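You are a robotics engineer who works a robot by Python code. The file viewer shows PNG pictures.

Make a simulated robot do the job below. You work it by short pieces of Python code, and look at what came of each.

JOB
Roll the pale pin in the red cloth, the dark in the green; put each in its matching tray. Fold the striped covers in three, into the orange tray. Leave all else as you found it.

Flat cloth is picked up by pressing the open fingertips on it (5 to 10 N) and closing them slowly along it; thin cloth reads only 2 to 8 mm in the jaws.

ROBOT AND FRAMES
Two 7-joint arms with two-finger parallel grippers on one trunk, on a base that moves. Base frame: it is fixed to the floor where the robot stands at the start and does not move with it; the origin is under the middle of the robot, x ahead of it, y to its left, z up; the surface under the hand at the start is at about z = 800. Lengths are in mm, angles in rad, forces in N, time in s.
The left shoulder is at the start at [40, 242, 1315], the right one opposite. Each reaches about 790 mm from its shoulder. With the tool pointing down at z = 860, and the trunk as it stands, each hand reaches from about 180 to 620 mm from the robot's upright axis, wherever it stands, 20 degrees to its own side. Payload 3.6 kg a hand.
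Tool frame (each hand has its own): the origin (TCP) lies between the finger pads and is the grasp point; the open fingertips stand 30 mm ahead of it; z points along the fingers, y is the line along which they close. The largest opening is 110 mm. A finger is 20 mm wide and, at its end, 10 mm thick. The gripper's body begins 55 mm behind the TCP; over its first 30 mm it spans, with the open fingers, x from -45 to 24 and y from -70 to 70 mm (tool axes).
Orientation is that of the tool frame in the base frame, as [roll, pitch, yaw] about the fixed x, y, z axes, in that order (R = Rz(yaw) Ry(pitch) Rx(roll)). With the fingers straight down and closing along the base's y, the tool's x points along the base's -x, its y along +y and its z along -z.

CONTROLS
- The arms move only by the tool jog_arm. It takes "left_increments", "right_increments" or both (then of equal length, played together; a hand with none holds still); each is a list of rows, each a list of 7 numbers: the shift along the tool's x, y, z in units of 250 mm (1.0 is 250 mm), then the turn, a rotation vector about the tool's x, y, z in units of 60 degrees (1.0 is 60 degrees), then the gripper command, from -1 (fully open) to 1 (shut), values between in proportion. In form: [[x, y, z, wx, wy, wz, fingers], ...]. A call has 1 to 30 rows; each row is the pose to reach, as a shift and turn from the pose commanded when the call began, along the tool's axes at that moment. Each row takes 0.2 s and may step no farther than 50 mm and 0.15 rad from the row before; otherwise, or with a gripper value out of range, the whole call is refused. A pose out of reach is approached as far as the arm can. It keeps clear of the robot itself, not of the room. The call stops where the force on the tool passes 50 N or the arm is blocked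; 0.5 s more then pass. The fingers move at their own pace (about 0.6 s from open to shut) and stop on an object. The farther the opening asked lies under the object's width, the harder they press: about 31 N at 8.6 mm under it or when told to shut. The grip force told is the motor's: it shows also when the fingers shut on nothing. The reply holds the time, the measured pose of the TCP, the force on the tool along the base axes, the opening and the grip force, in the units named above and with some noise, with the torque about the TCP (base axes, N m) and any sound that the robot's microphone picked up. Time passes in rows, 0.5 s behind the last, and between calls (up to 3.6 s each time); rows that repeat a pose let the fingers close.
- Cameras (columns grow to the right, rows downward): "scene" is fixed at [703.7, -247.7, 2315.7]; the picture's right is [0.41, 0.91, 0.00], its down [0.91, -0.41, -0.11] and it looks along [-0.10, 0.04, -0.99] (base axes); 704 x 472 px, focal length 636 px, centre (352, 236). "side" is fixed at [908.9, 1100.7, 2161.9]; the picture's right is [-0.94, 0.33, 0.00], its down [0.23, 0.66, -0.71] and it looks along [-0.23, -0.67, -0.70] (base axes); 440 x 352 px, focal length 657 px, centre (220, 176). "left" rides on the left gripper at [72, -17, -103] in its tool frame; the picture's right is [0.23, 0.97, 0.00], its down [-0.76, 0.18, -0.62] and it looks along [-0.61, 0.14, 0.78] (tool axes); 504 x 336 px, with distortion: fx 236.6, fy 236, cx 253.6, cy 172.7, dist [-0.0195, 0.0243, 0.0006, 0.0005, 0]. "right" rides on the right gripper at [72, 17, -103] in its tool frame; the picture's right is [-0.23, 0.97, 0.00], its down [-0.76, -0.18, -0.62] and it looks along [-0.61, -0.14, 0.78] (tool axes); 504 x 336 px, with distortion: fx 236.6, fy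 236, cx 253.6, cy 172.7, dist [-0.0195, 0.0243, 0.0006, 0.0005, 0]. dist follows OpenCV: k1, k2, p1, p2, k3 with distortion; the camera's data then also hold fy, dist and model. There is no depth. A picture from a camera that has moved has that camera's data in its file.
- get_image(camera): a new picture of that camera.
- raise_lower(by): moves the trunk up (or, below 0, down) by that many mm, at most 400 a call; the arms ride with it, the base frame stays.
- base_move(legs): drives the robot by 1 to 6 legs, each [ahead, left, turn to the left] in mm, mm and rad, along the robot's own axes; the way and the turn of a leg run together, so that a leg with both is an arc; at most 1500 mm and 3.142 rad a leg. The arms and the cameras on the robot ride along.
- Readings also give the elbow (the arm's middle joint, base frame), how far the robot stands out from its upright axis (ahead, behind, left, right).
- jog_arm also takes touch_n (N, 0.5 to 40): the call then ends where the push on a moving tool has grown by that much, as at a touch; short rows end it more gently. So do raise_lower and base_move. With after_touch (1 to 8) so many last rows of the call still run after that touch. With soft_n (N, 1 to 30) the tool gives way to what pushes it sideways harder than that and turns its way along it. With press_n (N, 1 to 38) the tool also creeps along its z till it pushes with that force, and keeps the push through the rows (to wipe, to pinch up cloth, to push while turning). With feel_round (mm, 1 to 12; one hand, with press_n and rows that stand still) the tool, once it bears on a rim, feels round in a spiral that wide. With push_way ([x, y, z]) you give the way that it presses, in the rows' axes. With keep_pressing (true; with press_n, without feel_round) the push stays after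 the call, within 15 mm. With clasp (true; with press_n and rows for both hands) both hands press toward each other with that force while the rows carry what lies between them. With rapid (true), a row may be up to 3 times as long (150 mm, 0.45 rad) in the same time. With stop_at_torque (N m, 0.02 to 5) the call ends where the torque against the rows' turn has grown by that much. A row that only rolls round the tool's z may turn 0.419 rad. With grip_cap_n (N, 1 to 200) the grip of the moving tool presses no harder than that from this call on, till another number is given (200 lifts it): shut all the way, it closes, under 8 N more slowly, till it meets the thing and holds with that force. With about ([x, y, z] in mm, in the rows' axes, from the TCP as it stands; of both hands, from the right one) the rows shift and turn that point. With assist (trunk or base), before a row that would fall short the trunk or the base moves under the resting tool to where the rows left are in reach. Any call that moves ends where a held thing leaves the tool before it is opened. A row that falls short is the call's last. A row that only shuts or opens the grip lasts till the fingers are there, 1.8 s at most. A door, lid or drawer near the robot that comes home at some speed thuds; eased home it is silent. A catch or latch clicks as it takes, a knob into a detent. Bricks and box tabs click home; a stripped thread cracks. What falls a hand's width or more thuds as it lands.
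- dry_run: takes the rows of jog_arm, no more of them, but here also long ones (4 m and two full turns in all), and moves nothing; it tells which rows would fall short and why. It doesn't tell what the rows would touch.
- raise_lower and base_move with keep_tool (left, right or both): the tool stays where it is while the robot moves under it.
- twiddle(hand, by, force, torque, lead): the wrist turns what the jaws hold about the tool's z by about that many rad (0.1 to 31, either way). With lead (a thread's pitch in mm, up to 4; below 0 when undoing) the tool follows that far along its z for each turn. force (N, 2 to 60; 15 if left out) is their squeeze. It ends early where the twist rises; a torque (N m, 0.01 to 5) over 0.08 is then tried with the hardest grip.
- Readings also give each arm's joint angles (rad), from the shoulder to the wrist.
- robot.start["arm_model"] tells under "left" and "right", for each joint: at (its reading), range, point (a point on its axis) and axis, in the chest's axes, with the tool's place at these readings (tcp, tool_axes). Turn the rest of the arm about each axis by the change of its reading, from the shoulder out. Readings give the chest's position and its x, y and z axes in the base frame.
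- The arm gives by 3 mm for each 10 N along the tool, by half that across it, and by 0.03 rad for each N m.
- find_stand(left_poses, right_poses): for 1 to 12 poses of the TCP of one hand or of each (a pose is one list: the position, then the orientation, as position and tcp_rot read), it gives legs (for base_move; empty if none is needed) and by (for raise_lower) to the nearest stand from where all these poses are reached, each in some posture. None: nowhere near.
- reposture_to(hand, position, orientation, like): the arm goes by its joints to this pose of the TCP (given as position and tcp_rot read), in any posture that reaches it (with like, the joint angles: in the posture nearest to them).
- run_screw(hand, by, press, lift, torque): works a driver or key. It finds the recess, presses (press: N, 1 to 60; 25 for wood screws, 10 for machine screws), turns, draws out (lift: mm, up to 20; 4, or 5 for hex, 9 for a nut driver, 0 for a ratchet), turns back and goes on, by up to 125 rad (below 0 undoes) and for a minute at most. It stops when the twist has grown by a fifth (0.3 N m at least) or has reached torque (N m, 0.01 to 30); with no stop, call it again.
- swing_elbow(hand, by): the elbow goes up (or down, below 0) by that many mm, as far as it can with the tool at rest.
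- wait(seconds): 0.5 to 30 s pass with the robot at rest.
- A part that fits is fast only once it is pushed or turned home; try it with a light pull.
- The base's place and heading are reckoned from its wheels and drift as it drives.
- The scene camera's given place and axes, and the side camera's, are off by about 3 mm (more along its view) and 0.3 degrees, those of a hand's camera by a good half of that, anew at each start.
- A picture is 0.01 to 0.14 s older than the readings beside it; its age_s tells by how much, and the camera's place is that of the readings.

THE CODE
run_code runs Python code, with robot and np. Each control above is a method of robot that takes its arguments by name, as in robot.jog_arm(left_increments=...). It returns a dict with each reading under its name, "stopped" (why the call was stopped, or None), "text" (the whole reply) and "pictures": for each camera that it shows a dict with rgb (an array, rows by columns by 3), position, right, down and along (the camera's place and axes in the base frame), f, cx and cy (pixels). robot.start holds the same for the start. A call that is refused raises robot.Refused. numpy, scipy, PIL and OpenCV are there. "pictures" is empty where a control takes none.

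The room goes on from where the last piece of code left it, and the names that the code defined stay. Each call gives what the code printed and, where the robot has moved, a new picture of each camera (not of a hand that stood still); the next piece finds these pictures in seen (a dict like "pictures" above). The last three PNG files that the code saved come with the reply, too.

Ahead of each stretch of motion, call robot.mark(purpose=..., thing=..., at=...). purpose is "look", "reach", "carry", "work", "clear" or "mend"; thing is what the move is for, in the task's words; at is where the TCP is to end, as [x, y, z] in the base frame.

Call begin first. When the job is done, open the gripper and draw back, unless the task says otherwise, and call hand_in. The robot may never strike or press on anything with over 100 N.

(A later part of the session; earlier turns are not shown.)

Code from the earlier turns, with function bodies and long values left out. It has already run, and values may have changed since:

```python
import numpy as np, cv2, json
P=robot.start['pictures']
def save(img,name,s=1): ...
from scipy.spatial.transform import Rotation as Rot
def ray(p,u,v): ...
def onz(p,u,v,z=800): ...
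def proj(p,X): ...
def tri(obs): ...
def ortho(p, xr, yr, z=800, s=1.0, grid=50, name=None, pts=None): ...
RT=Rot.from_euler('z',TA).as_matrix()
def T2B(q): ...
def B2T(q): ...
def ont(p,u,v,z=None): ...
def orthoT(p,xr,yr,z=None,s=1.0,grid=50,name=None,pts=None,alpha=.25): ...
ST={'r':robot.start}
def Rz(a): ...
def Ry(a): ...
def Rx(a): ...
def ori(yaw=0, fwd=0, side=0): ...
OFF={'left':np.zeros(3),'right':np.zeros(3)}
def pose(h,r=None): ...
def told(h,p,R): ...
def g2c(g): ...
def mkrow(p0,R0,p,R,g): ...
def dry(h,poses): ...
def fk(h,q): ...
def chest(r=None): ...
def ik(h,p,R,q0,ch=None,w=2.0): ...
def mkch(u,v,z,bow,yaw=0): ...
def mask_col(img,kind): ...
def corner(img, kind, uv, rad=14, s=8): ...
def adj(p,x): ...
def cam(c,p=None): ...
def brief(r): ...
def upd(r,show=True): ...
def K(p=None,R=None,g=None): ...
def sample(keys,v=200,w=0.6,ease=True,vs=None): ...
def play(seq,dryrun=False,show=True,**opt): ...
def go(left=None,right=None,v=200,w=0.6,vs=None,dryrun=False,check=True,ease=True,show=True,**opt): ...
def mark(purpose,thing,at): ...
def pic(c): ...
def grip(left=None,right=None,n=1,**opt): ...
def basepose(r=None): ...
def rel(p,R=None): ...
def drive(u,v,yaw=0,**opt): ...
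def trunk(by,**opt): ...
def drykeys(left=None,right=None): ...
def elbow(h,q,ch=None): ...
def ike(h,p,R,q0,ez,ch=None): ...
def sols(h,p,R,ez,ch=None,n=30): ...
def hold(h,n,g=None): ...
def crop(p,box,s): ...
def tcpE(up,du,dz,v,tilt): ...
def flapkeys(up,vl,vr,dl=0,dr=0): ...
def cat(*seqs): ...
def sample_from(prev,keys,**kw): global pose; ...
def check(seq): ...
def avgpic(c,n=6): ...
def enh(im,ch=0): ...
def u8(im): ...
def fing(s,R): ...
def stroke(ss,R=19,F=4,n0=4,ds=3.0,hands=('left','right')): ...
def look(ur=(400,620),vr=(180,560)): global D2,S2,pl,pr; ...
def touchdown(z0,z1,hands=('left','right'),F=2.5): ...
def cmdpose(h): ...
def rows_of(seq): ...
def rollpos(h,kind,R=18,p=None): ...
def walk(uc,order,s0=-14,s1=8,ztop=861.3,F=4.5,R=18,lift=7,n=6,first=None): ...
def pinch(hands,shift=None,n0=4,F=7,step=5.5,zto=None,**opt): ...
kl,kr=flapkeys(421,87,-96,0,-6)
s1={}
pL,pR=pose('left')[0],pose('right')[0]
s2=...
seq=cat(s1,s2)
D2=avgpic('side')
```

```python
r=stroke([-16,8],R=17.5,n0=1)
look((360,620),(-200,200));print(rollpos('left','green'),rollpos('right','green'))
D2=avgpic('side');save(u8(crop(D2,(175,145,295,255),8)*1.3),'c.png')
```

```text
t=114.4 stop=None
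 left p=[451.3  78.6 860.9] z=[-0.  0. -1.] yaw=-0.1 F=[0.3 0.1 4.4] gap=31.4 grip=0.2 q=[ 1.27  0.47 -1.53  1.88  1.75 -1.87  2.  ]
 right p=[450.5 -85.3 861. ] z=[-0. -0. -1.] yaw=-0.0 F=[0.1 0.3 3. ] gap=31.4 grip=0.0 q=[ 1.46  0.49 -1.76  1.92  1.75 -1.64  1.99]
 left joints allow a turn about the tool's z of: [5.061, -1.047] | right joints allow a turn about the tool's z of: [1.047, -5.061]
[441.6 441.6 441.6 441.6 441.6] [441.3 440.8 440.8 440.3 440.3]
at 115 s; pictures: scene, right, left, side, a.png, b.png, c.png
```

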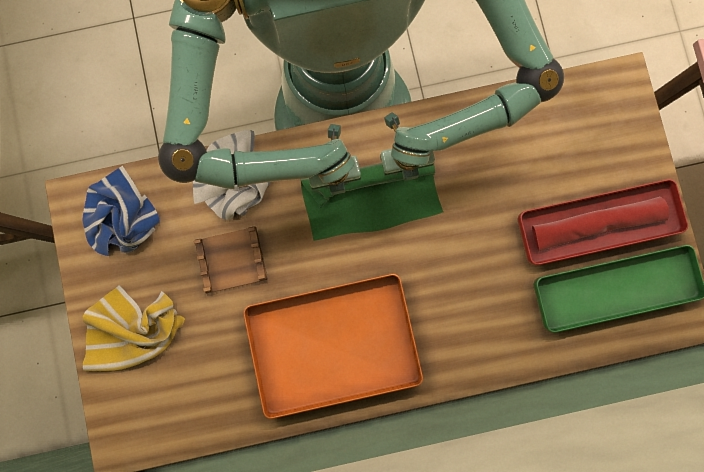

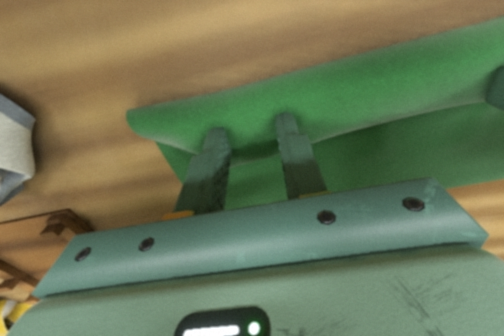

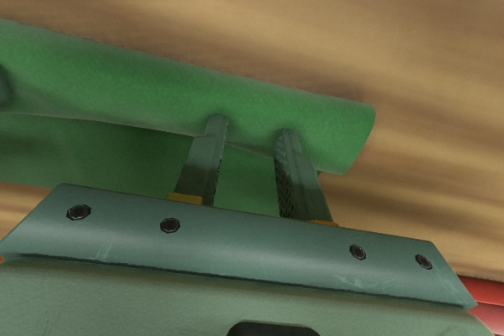

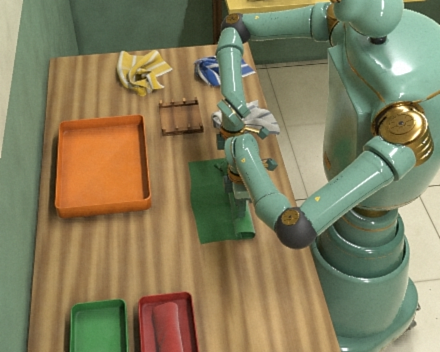

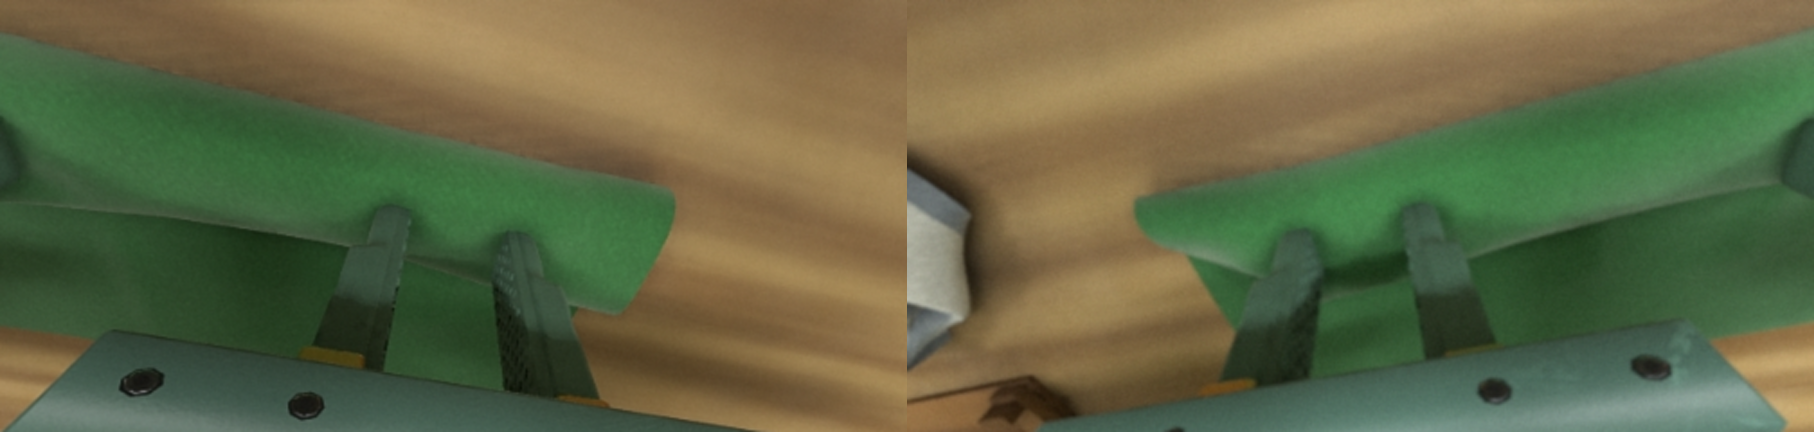

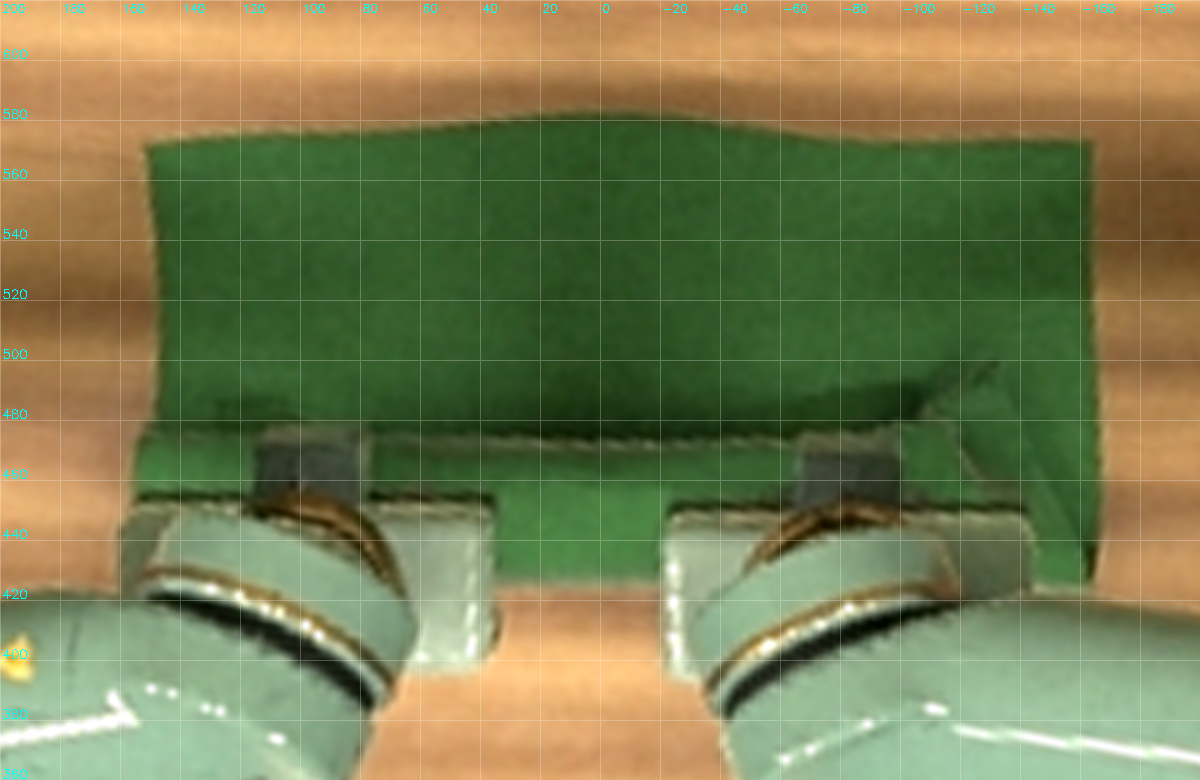

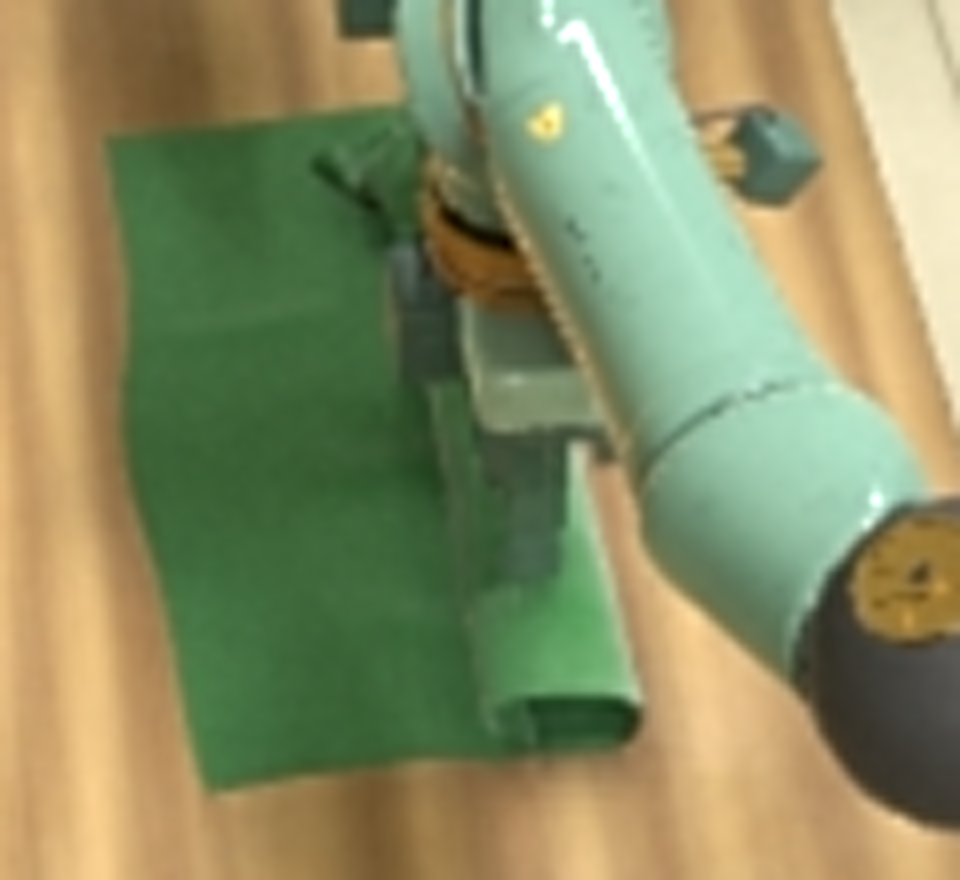

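```python
mark('work','green cloth',(495,79,861))
seq,uc=walk({'left':443,'right':442.5},['right','left'],s0=-14,s1=8,ztop=861.0,F=5,first='right')
check(seq);r=play(seq);print(uc,rollpos('left','green'),rollpos('right','green'))
look((360,620),(-200,200))
D2=avgpic('side');save(u8(crop(D2,(175,145,295,255),8)*1.3),'c.png')
```

```text
t=118.4 stop=None
 left p=[494.3  78.4 860.8] z=[-0.  0. -1.] yaw=-0.1 F=[-0.5  0.8  1.9] gap=31.4 grip=0.3 q=[ 1.29  0.43 -1.49  1.71  1.77 -1.85  1.86]
 right p=[472.6 -85.3 860.5] z=[-0. -0. -1.] yaw=-0.0 F=[-0.3 -0.2  6.3] gap=31.4 grip=0.1 q=[ 1.46  0.47 -1.74  1.84  1.77 -1.63  1.92]
 left joints allow a turn about the tool's z of: [4.887, -1.222] | right joints allow a turn about the tool's z of: [1.047, -4.887]
{'left': 487, 'right': 486.5} [482.  481.4 481.4 481.4 481.4] [478.5 478.5 478.5 478.5 479. ]
at 118 s; pictures: scene, right, left, side, a.png, b.png, c.png
```

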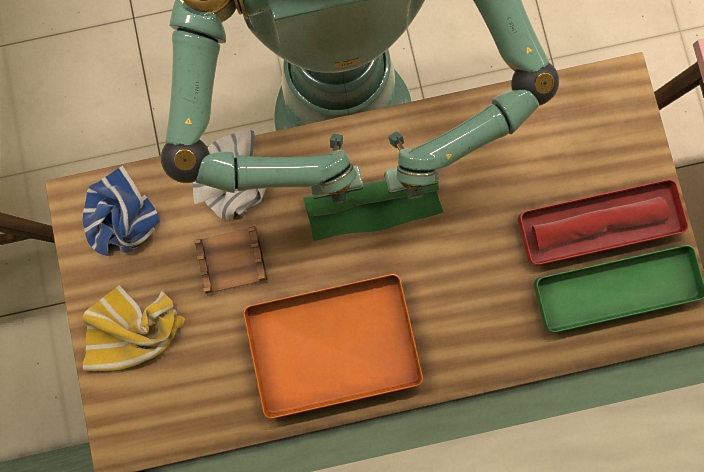

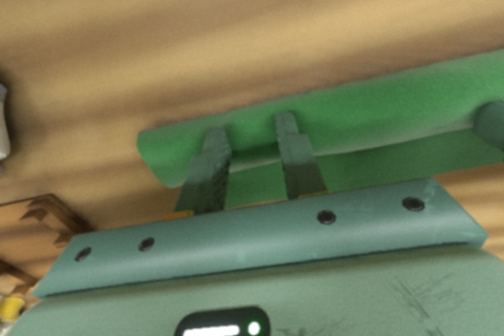

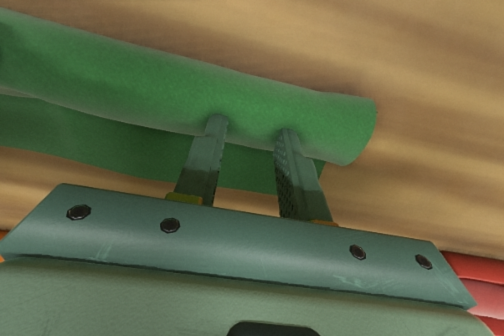

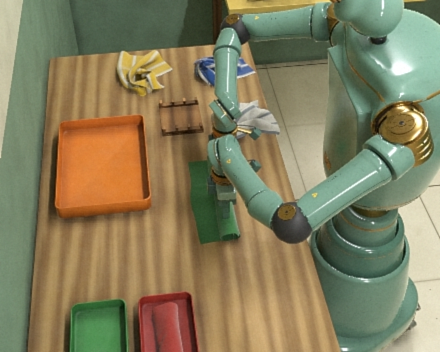

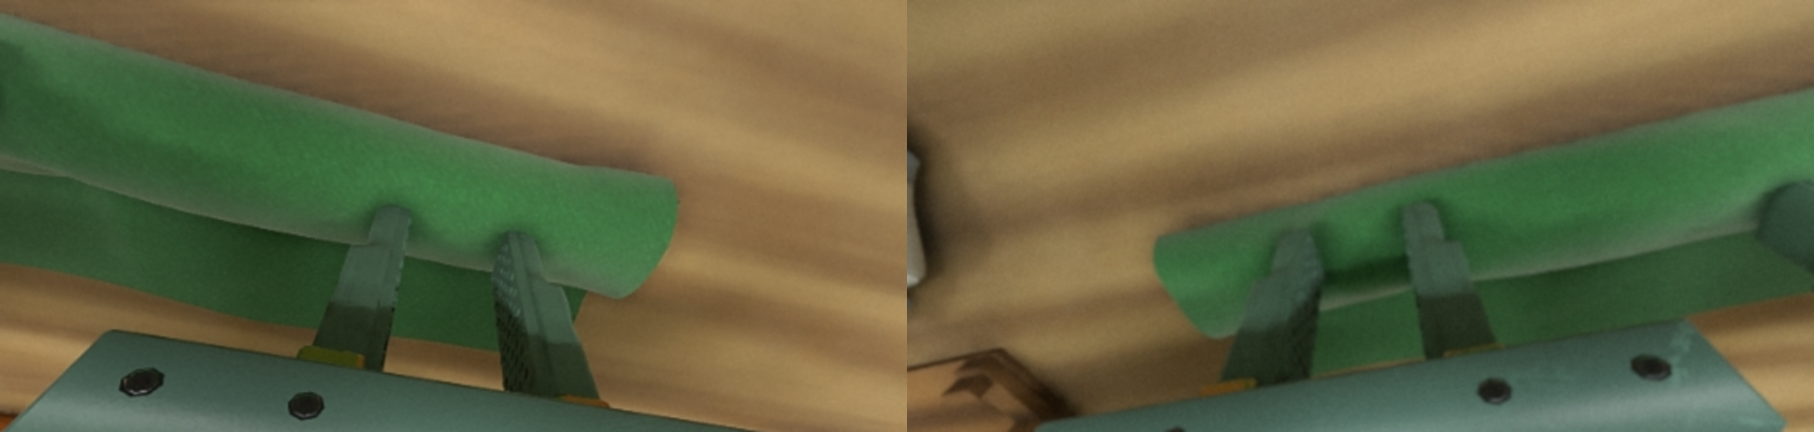

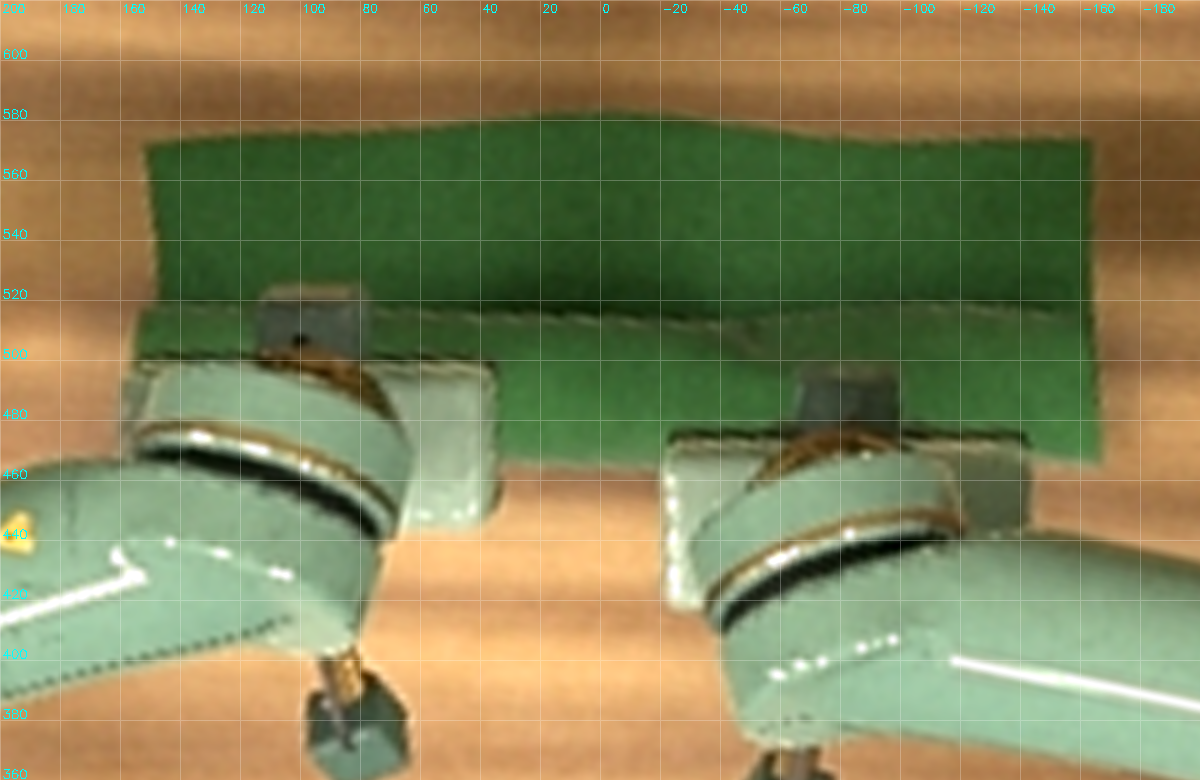

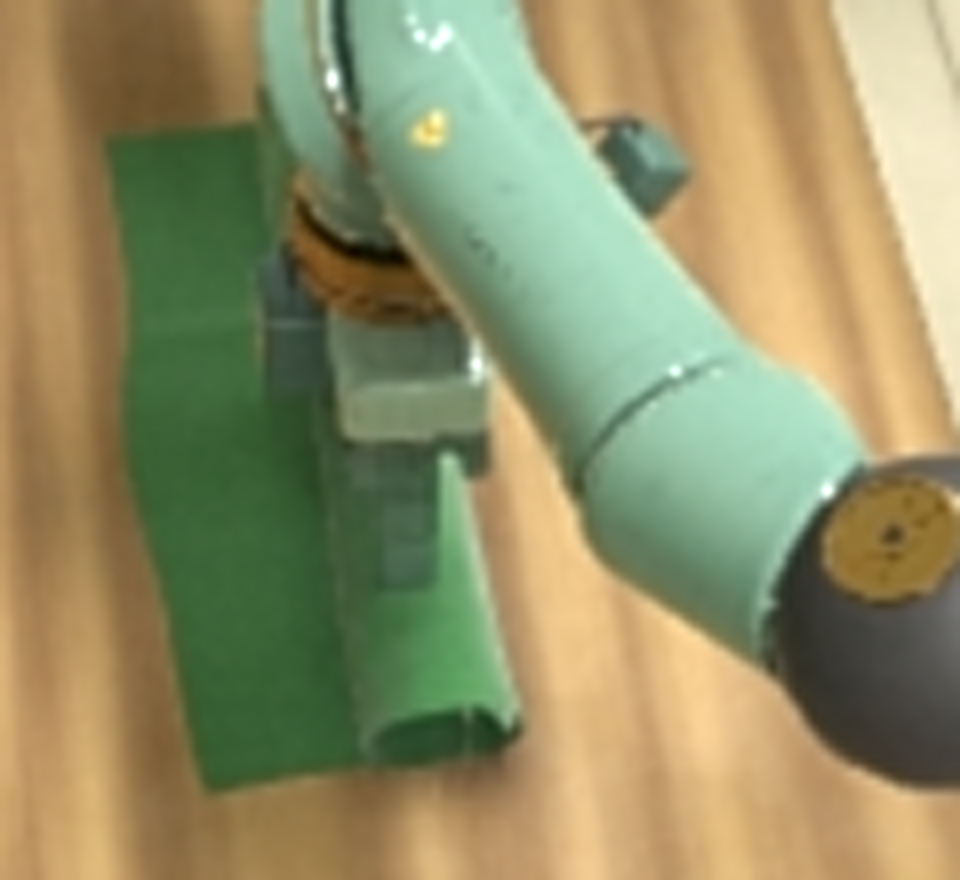

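```python
mark('work','green cloth',(535,79,861))
seq,uc=walk({'left':485,'right':484},['right','left'],s0=-13,s1=8,ztop=861.0,F=5)
check(seq);r=play(seq);a,b=rollpos('left','green'),rollpos('right','green');print(uc,a,b)
look((420,680),(-200,200))
```

```text
t=121.0 stop=None
 left p=[535.3  78.8 860.9] z=[-0.  0. -1.] yaw=-0.1 F=[-0.2  0.5  3.3] gap=31.4 grip=0.2 q=[ 1.3   0.37 -1.46  1.53  1.78 -1.84  1.72]
 right p=[513.  -85.5 860.4] z=[-0. -0. -1.] yaw=-0.0 F=[ 0.5 -0.2  3.5] gap=31.4 grip=0.1 q=[ 1.46  0.44 -1.71  1.68  1.81 -1.63  1.78]
 left joints allow a turn about the tool's z of: [4.712, -1.222] | right joints allow a turn about the tool's z of: [1.222, -4.887]
{'left': 527, 'right': 526} [519.4 519.4 519.4 519.4 518.4] [515.2 515.2 515.7 515.2 515.2]
at 121 s; pictures: scene, right, left, side, a.png, b.png
```

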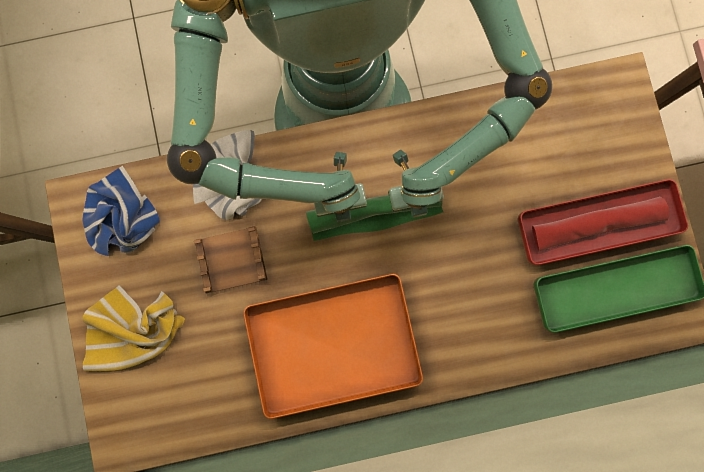

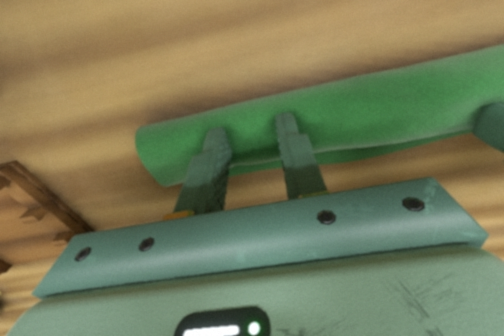

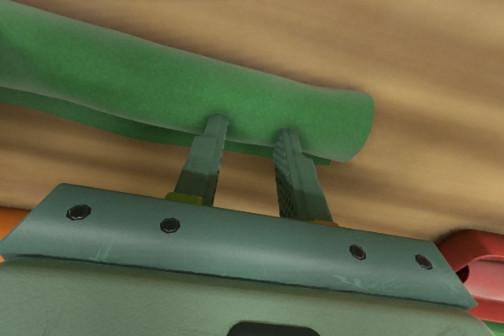

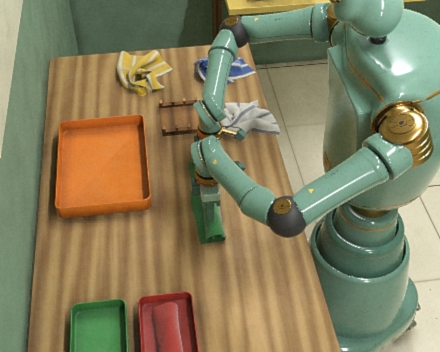

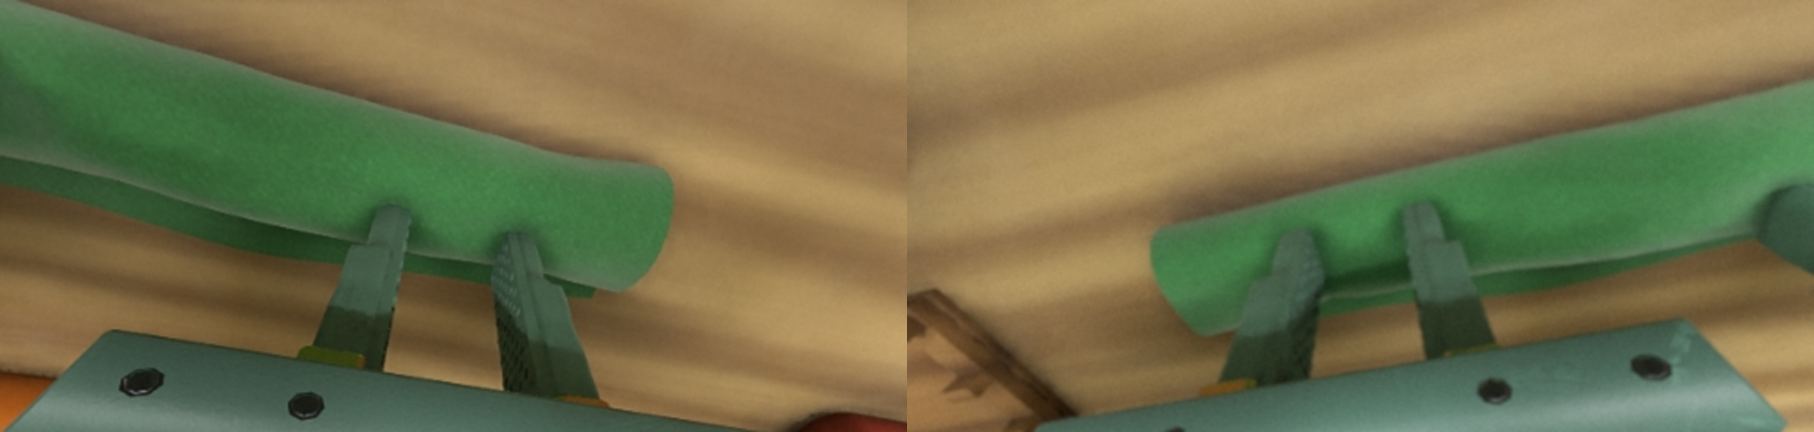

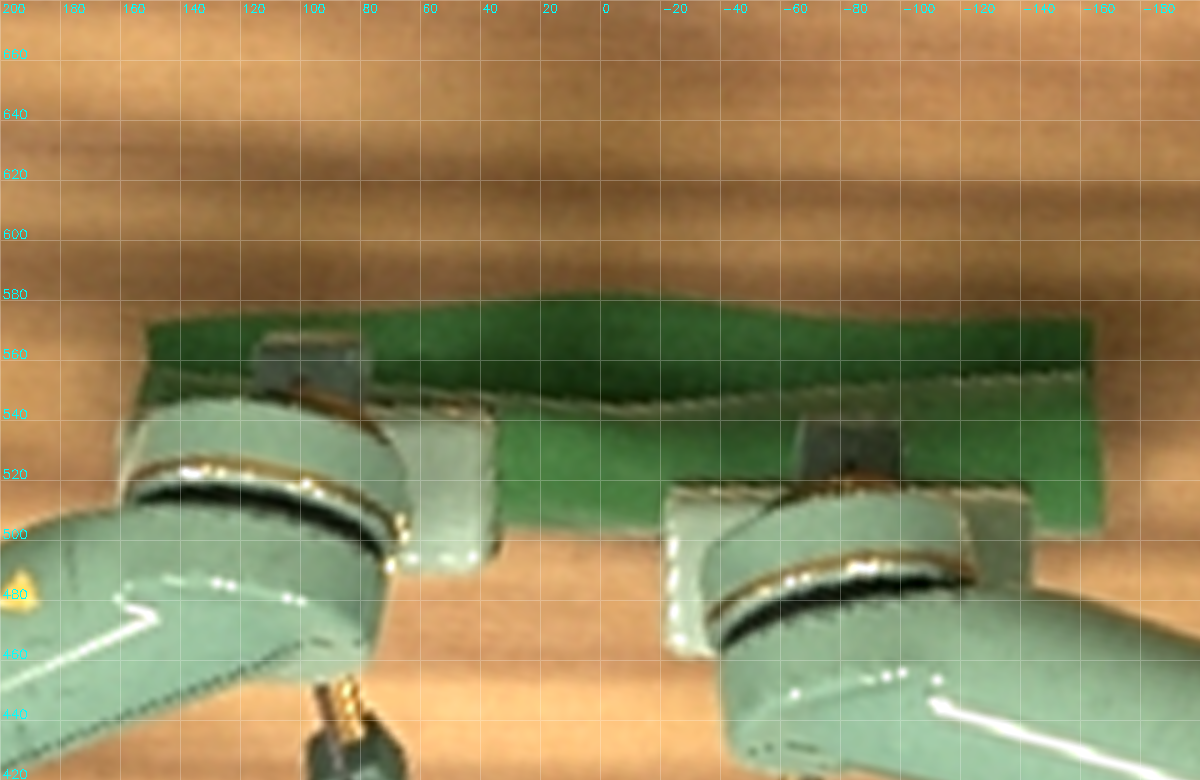

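```python
mark('work','green cloth',(572,79,861))
seq,uc=walk({'left':524,'right':522.5},['right','left'],s0=-13,s1=8,ztop=861.0,F=5)
L=seq['right']
for i,(f,g) in enumerate(zip([0,.25,.6,.9,1,1],[32,26,20,14,14,14])):
    p,R,_=L[6+i];L[6+i]=(p+f*np.array([9,-21,0]),R,g)
check(seq);r=play(seq);a,b=rollpos('left','green'),rollpos('right','green');print(uc,a,b)
if r['right_ft_force'][2]>1 and abs(np.median(a)-560)<6:
    mark('reach','green roll',(564,16,838))
    r=go(left=[K((571,79,880)),K((567,48,893),ori(-46),50),K((565,18,884),ori(-89),62),K((565,16,868),ori(-90.5),62)],v=130,w=.7)
    pl=pic('left');save(orthoT(pl,(480,660),(-110,110),z=816,s=4,grid=20),'a.png')
```

```text
t=123.7 stop=None
 left p=[574.1  78.4 860.2] z=[-0.  0. -1.] yaw=-0.1 F=[-0.7  0.6  3. ] gap=31.4 grip=0.3 q=[ 1.32  0.3  -1.43  1.33  1.78 -1.82  1.58]
 right p=[ 560.1 -106.9  860.7] z=[-0.  0. -1.] yaw=0.0 F=[0.6 0.3 3.6] gap=14.1 grip=0.0 q=[ 1.46  0.43 -1.66  1.5   1.84 -1.62  1.59]
 left joints allow a turn about the tool's z of: [4.538, -1.396] | right joints allow a turn about the tool's z of: [1.396, -4.538]
{'left': 566, 'right': 564.5} [555.6 555.6 555.6 555.6 555.1] [553.5 553.5 553.5 553.5 553.5]
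t=127.1 stop=None
 left p=[564.8  16.5 867.9] z=[-0.   -0.01 -1.  ] yaw=-90.5 F=[0.4 0.3 0.4] gap=60.7 grip=0.1 q=[ 1.25  0.13 -1.3   1.25  1.72 -1.95  0.1 ]
 right p=[ 560.4 -106.7  860.6] z=[-0.  0. -1.] yaw=0.0 F=[0.3 0.1 3.8] gap=14.1 grip=0.1 q=[ 1.46  0.43 -1.66  1.49  1.84 -1.62  1.59]
 left joints allow a turn about the tool's z of: [3.142, -2.967]
at 127 s; pictures: scene, right, left, side, a.png
```

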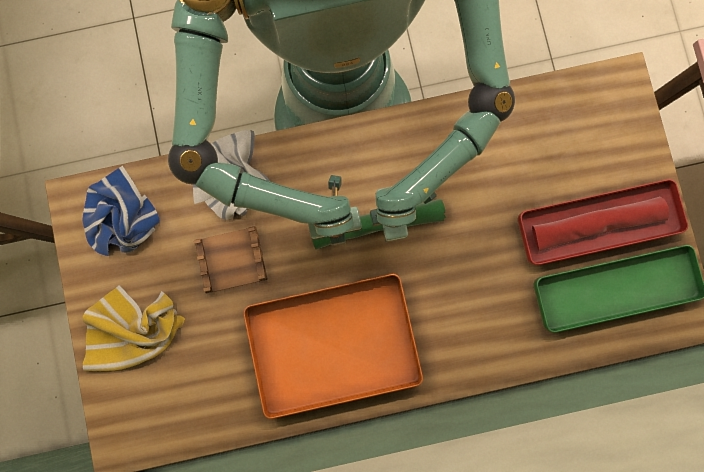

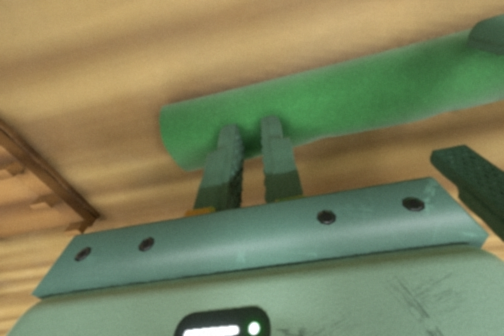

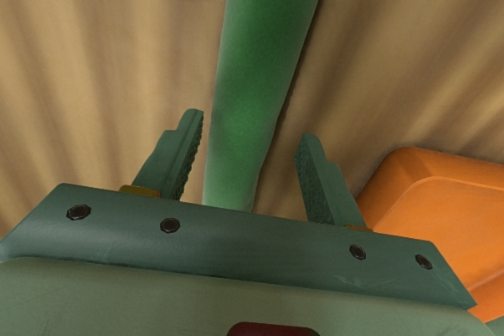

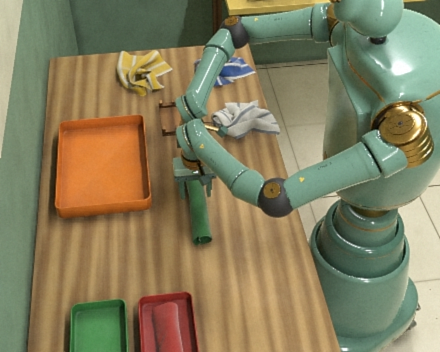

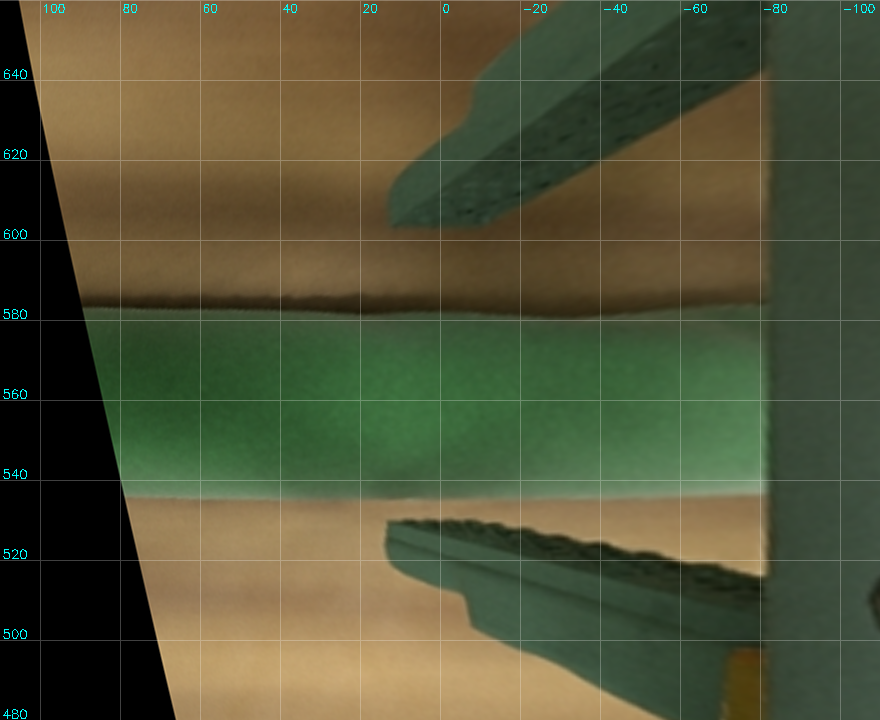

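```python
seq=sample({'left':[K((560,16,855)),K((559,16,838.5))]},v=70)
R=seq['left'][-1][1]
seq['left']+=[(np.array([559.,16,838.5]),R,48),(np.array([559.,16,838.5]),R,36),(np.array([559.,16,838.5]),R,18),(np.array([559.,16,838.5]),R,18)]
r=play(seq)
def chest_at(u,v,yaw,dz=0):
    bow=7.93-dz*0.039
    c=np.array([u,v,0])+Rz(np.radians(yaw))@np.array([49+350*np.radians(bow-7.93),0,0])+[0,0,1197+dz]
    return c,Rz(np.radians(yaw))@Ry(np.radians(bow))
q=np.array(ST['r']['left_joint angles'])
for st in[(60,280,-35),(60,250,-30),(70,280,-25)]:
    for p,t in[((862,536,897),12),((858,536,878),12),((826,536,840),12)]:
        q1,e=ik('left',p,ori(-90,t),q,chest_at(*st));print(st,p,q1,round(e,1))
# table feet from an earlier hand picture (left hand at the green cloth's edge)
def handcam(h,p,R):
    c=dict(P[h]);p0=np.array(robot.start[h+'_position']);R0=Rot.from_euler('xyz',robot.start[h+'_tcp_rot']).as_matrix()
    M=RT@R@R0.T;c['position']=T2B(p)+M@(np.array(c['position'])-p0)
    for k in('right','down','along'): c[k]=M@np.array(c[k])
    return c
print('foot L',ont(handcam('left',np.array([330.7,87.2,828.]),ori(0)),405,62,0),'foot R',ont(handcam('right',np.array([323.6,-96.6,828.8]),ori(0)),90,66,0))
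```

```text
t=129.7 stop=None
 left p=[559.6  16.  838.5] z=[ 0.   -0.01 -1.  ] yaw=-90.0 F=[ 1.8 -0.4  1.9] gap=35.9 grip=30.7 q=[ 1.2   0.13 -1.31  1.23  1.64 -1.88  0.07]
 right p=[ 560.3 -106.7  860.5] z=[-0.  0. -1.] yaw=0.0 F=[0.2 0.2 4.4] gap=14.1 grip=0.0 q=[ 1.46  0.43 -1.66  1.49  1.84 -1.62  1.59]
 left joints allow a turn about the tool's z of: [2.967, -2.967]
(60, 280, -35) (862, 536, 897) [ 1.21  1.04 -1.    0.66  1.71 -1.48 -0.96] 0.1
(60, 280, -35) (858, 536, 878) [ 1.17  1.04 -1.    0.66  1.71 -1.43 -0.98] 0.1
(60, 280, -35) (826, 536, 840) [ 0.99  1.14 -1.02  0.89  1.72 -1.3  -0.88] 0.1
(60, 250, -30) (862, 536, 897) [ 1.39  0.81 -1.1   0.27  1.71 -1.44 -1.21] 0.7
(60, 250, -30) (858, 536, 878) [ 1.35  0.81 -1.09  0.27  1.71 -1.39 -1.23] 0.7
(60, 250, -30) (826, 536, 840) [ 1.09  0.99 -1.01  0.72  1.68 -1.34 -1.  ] 0.1
(70, 280, -25) (862, 536, 897) [ 1.42  0.67 -1.13  0.31  1.67 -1.45 -1.11] 0.5
(70, 280, -25) (858, 536, 878) [ 1.38  0.67 -1.13  0.31  1.66 -1.4  -1.12] 0.4
(70, 280, -25) (826, 536, 840) [ 1.17  0.85 -1.06  0.73  1.61 -1.38 -0.9 ] 0.1
foot L [345.32 661.05   0.  ] foot R [ 340.49 -724.89    0.  ]
at 130 s; pictures: scene, left, side
```

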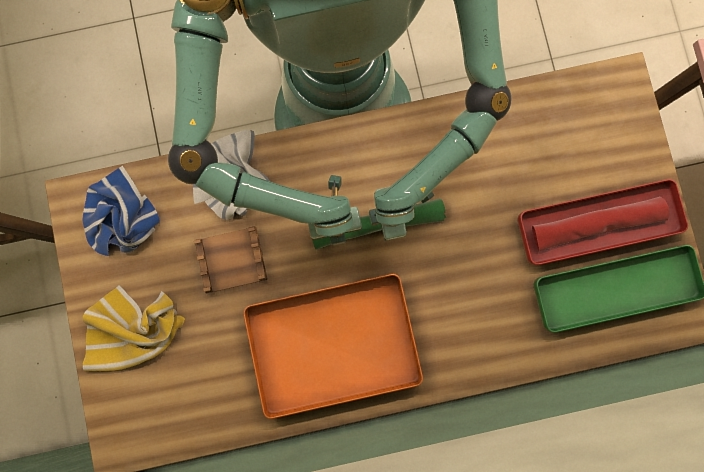

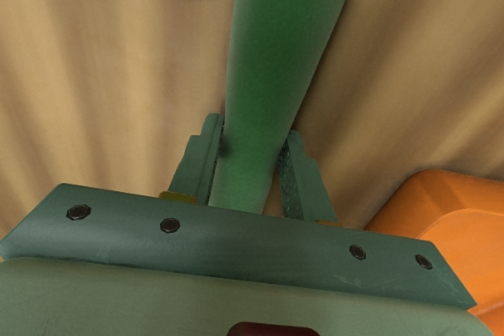

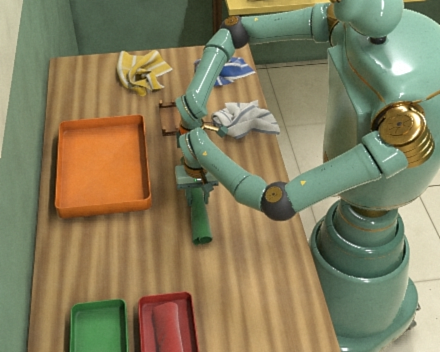

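```python
kl=[K((559.5,16,842)),K((560,22,885)),K((560,110,918),ori(-86,2)),K((565,400,920),ori(-70,6))]
kr=[K((558,-110,885)),K((535,-140,925),None,20),K((480,-170,935),None,30),K((420,-190,935),None,40)]
mark('carry','green roll',(830,536,841))
r=go(left=kl,right=kr,v=200)
r=drive(60,300,-33)
pl=pic('left');S2=pic('scene')
save(np.hstack([orthoT(pl,(560,960),(200,760),z=828,s=1.6,grid=20),orthoT(S2,(560,960),(200,760),z=828,s=1.6,grid=20)]),'a.png')
```

```text
t=132.9 stop=None
 left p=[568.2 399.9 922.3] z=[ 0.11  0.   -0.99] yaw=-70.2 F=[ 0.3  0.3 -0.8] gap=35.5 grip=30.9 q=[ 1.14  1.03 -1.03  1.56  1.82 -1.83 -0.22]
 right p=[ 420.4 -189.9  935. ] z=[ 0.  0. -1.] yaw=-0.0 F=[0.2 0.1 0. ] gap=39.6 grip=0.1 q=[ 1.62  0.89 -1.73  2.26  1.9  -1.72  1.93]
 left joints allow a turn about the tool's z of: [2.793, -3.142] | right joints allow a turn about the tool's z of: [1.047, -5.411]
t=143.9 stop=None
 left p=[715.1 351.4 922.2] z=[ 0.09 -0.05 -0.99] yaw=-103.3 F=[ 0.6 -0.2 -1. ] gap=35.5 grip=30.2 q=[ 1.14  1.03 -1.03  1.56  1.82 -1.83 -0.22]
 right p=[270.6 -59.4 935.1] z=[ 0. -0. -1.] yaw=-33.0 F=[ 0.2 -0.3 -0.1] gap=39.6 grip=0.1 q=[ 1.62  0.89 -1.73  2.26  1.9  -1.72  1.93]
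base (array([ 57.6 , 297.96,   0.  ]), np.float64(-0.5694620459764377)) [154.2, 247.2, 1197.1] [580.0, 280.0, 570.0, 530.0]
at 144 s; pictures: scene, right, left, side, a.png
```

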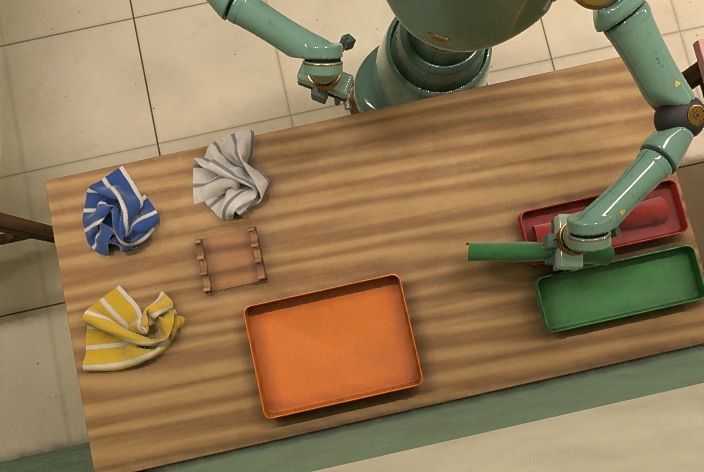

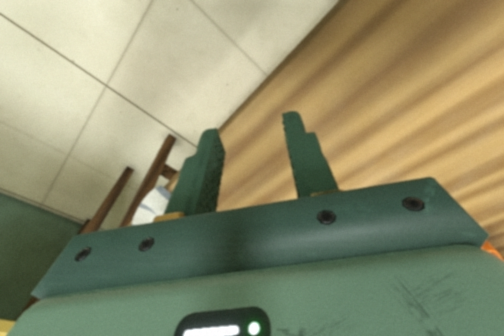

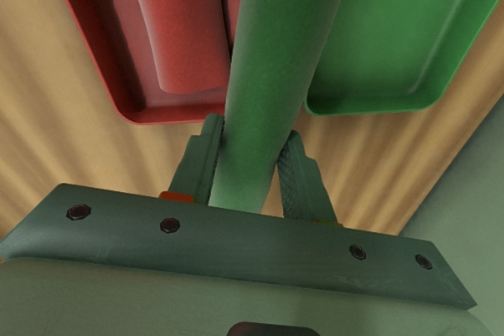

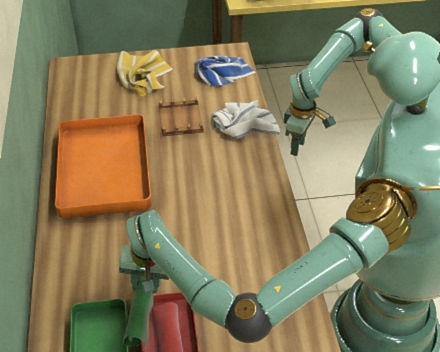

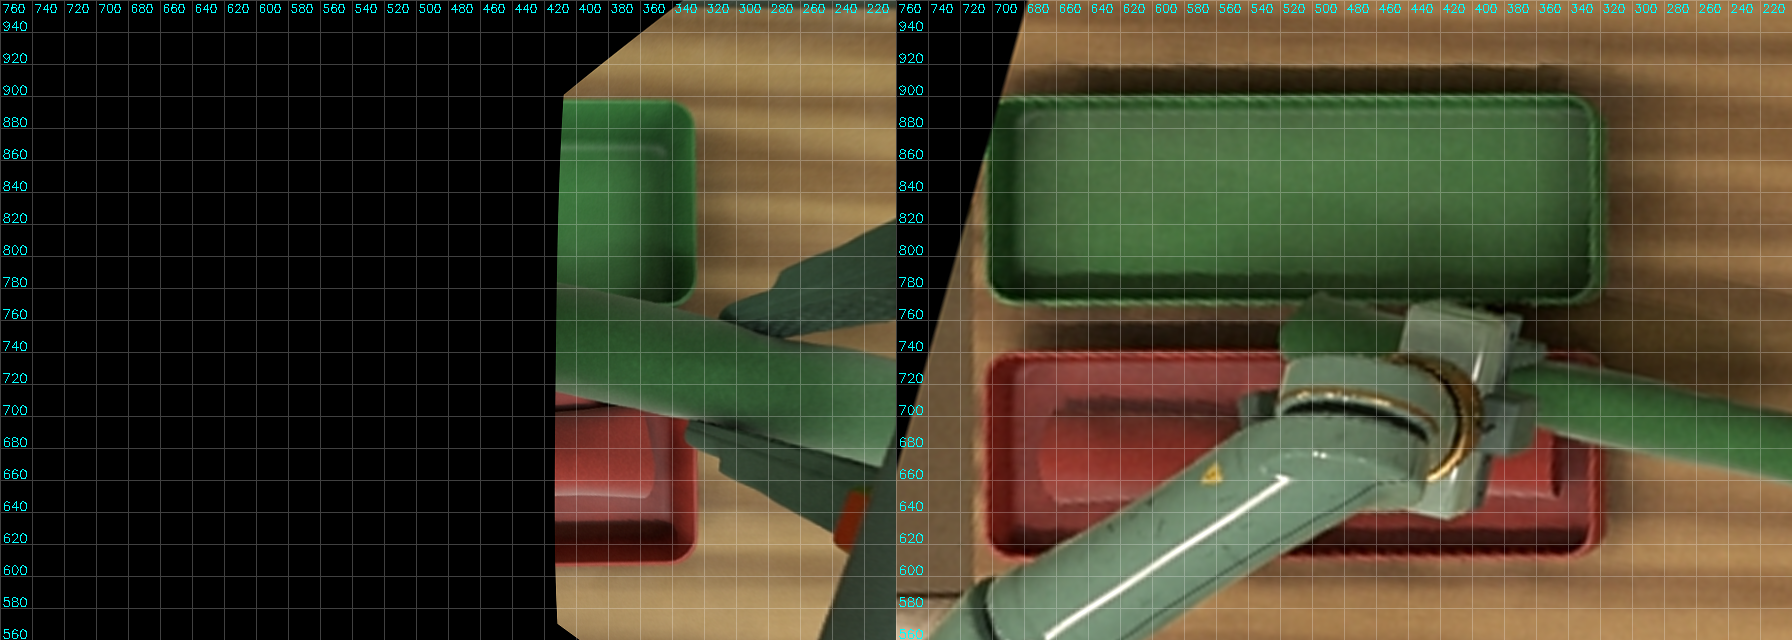

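```python
OFF['left']=np.array([-3.,5,0])
r=go(left=[K((800,460,916),ori(-95,10)),K((858,530,897),ori(-90,12)),K((857,532,879)),K((844,532,863)),K((833,532,850))],vs=[170,130,70,60,60])
r=go(left=[K((829,532,834))],v=18,touch_n=2.5,ease=False)
S2=pic('scene');orthoT(S2,(720,940),(290,740),z=816,s=3,grid=20,name='a.png');
```

```text
t=147.5 stop=None
 left p=[832.7 532.4 849.6] z=[ 0.21 -0.   -0.98] yaw=-90.2 F=[ 0.9  0.2 -1.2] gap=35.5 grip=30.1 q=[ 1.01  1.02 -0.87  0.87  1.6  -1.42 -0.83]
 right p=[270.8 -59.1 935.2] z=[ 0. -0. -1.] yaw=-33.0 F=[ 0.  -0.1 -0.1] gap=39.6 grip=0.1 q=[ 1.62  0.89 -1.73  2.26  1.9  -1.72  1.93]
 left joints allow a turn about the tool's z of: [2.094, -3.84]
t=148.9 stop=stopped in row 5 (left hand): the force on the tool changed by as much as was asked; the commanded pose now lies on the row's line, as far along as the tool got
 left p=[830.6 532.2 840.7] z=[ 0.21 -0.01 -0.98] yaw=-90.1 F=[0.1 0.3 0.2] gap=35.5 grip=30.7 q=[ 0.99  1.02 -0.87  0.86  1.6  -1.4  -0.84]
 right p=[270.7 -59.  935.1] z=[ 0. -0. -1.] yaw=-33.0 F=[-0.1 -0.  -0.1] gap=39.6 grip=0.1 q=[ 1.62  0.89 -1.73  2.26  1.9  -1.72  1.93]
 left joints allow a turn about the tool's z of: [2.094, -3.84] | stopped in row 5 (left hand): the force on the tool changed by as much as was asked; the commanded pose now lies on the row's line, as far along as the tool got
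at 149 s; pictures: scene, left, side, a.png
```

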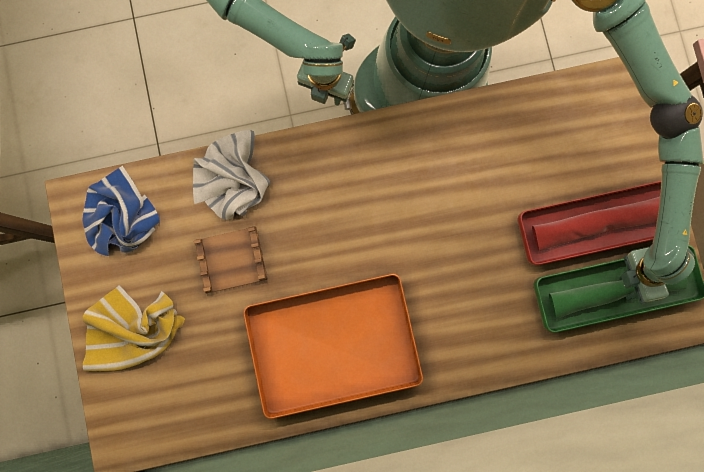

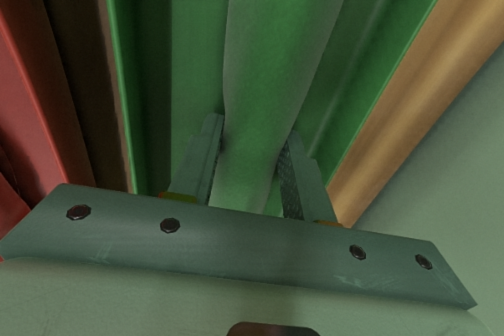

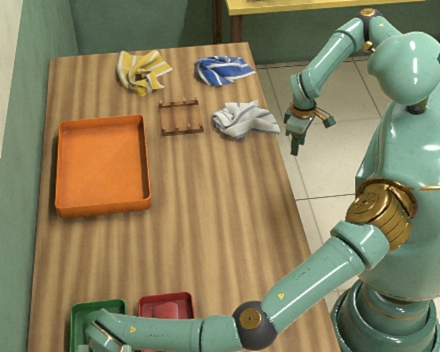

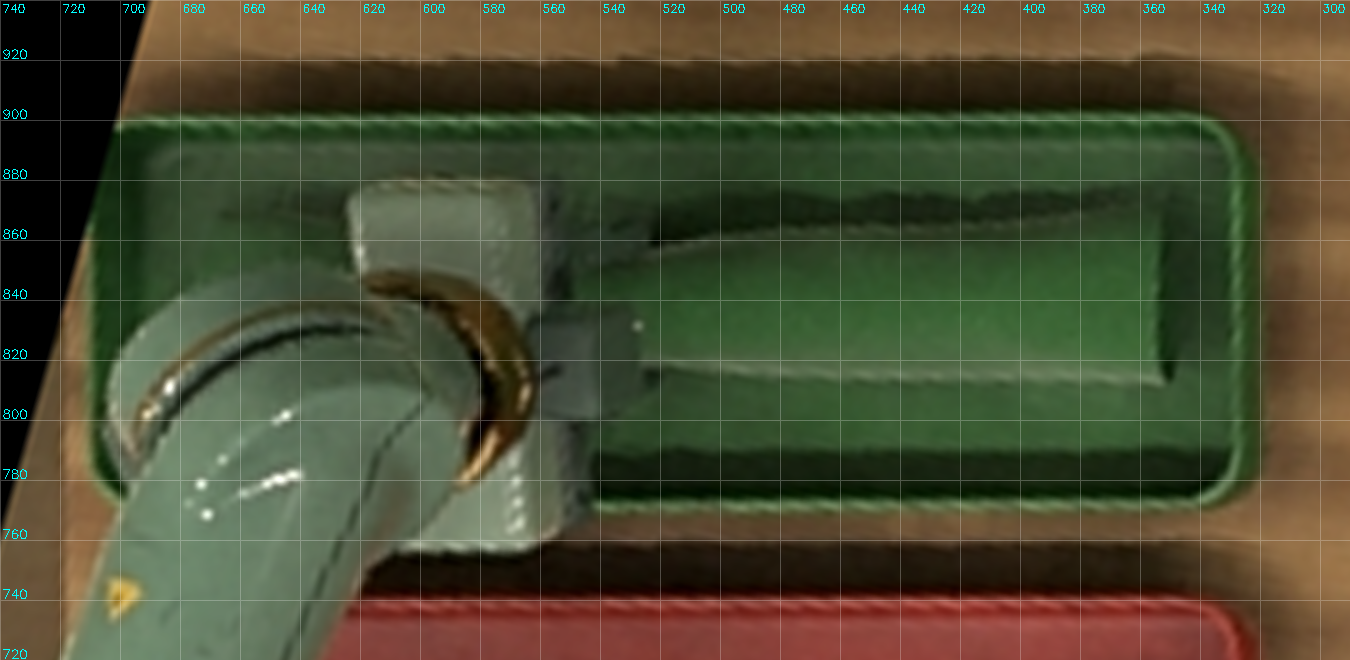

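```python
pe,Re=rel((380,200,935),ori(0))
mark('clear','green roll',pe)
p,R=pose('left')
s1={'left':[(p,R,36),(p,R,42),(p,R,50),(p-8*R[:,2]+[0,0,1],R,54)]}
s2=sample_from(s1,{'left':[K(p-50*R[:,2]),K((720,440,925),ori(-70,4),48),K(pe,Re,40)]},v=230,w=.7)
seq=cat(s1,s2);check(seq);r=play(seq)
S2=avgpic('scene',10);D2=avgpic('side',10)
save(u8(orthoT(S2,(590,920),(300,730),z=816,s=3,grid=0)*1.3),'a.png')
S3=dict(S2);S3['rgb']=u8(S2['rgb']*1.15)
orthoT(S3,(250,530),(-730,-210),z=803,s=3.5,grid=20,name='b.png');save(u8(crop(D2,(105,40,290,150),9)*1.1),'c.png')
```

```text
t=152.8 stop=None
 left p=[487.  259.6 933.9] z=[ 0.  0. -1.] yaw=-32.4 F=[0.2 0.4 0.4] gap=41.1 grip=0.1 q=[ 1.26  0.89 -1.31  2.22  1.98 -2.05  1.98]
 right p=[270.8 -59.  935.3] z=[ 0. -0. -1.] yaw=-33.0 F=[ 0.2  0.  -0.2] gap=39.6 grip=0.1 q=[ 1.62  0.89 -1.73  2.26  1.9  -1.72  1.93]
 left joints allow a turn about the tool's z of: [5.411, -1.047]
at 153 s; pictures: scene, left, side, a.png, b.png, c.png
```

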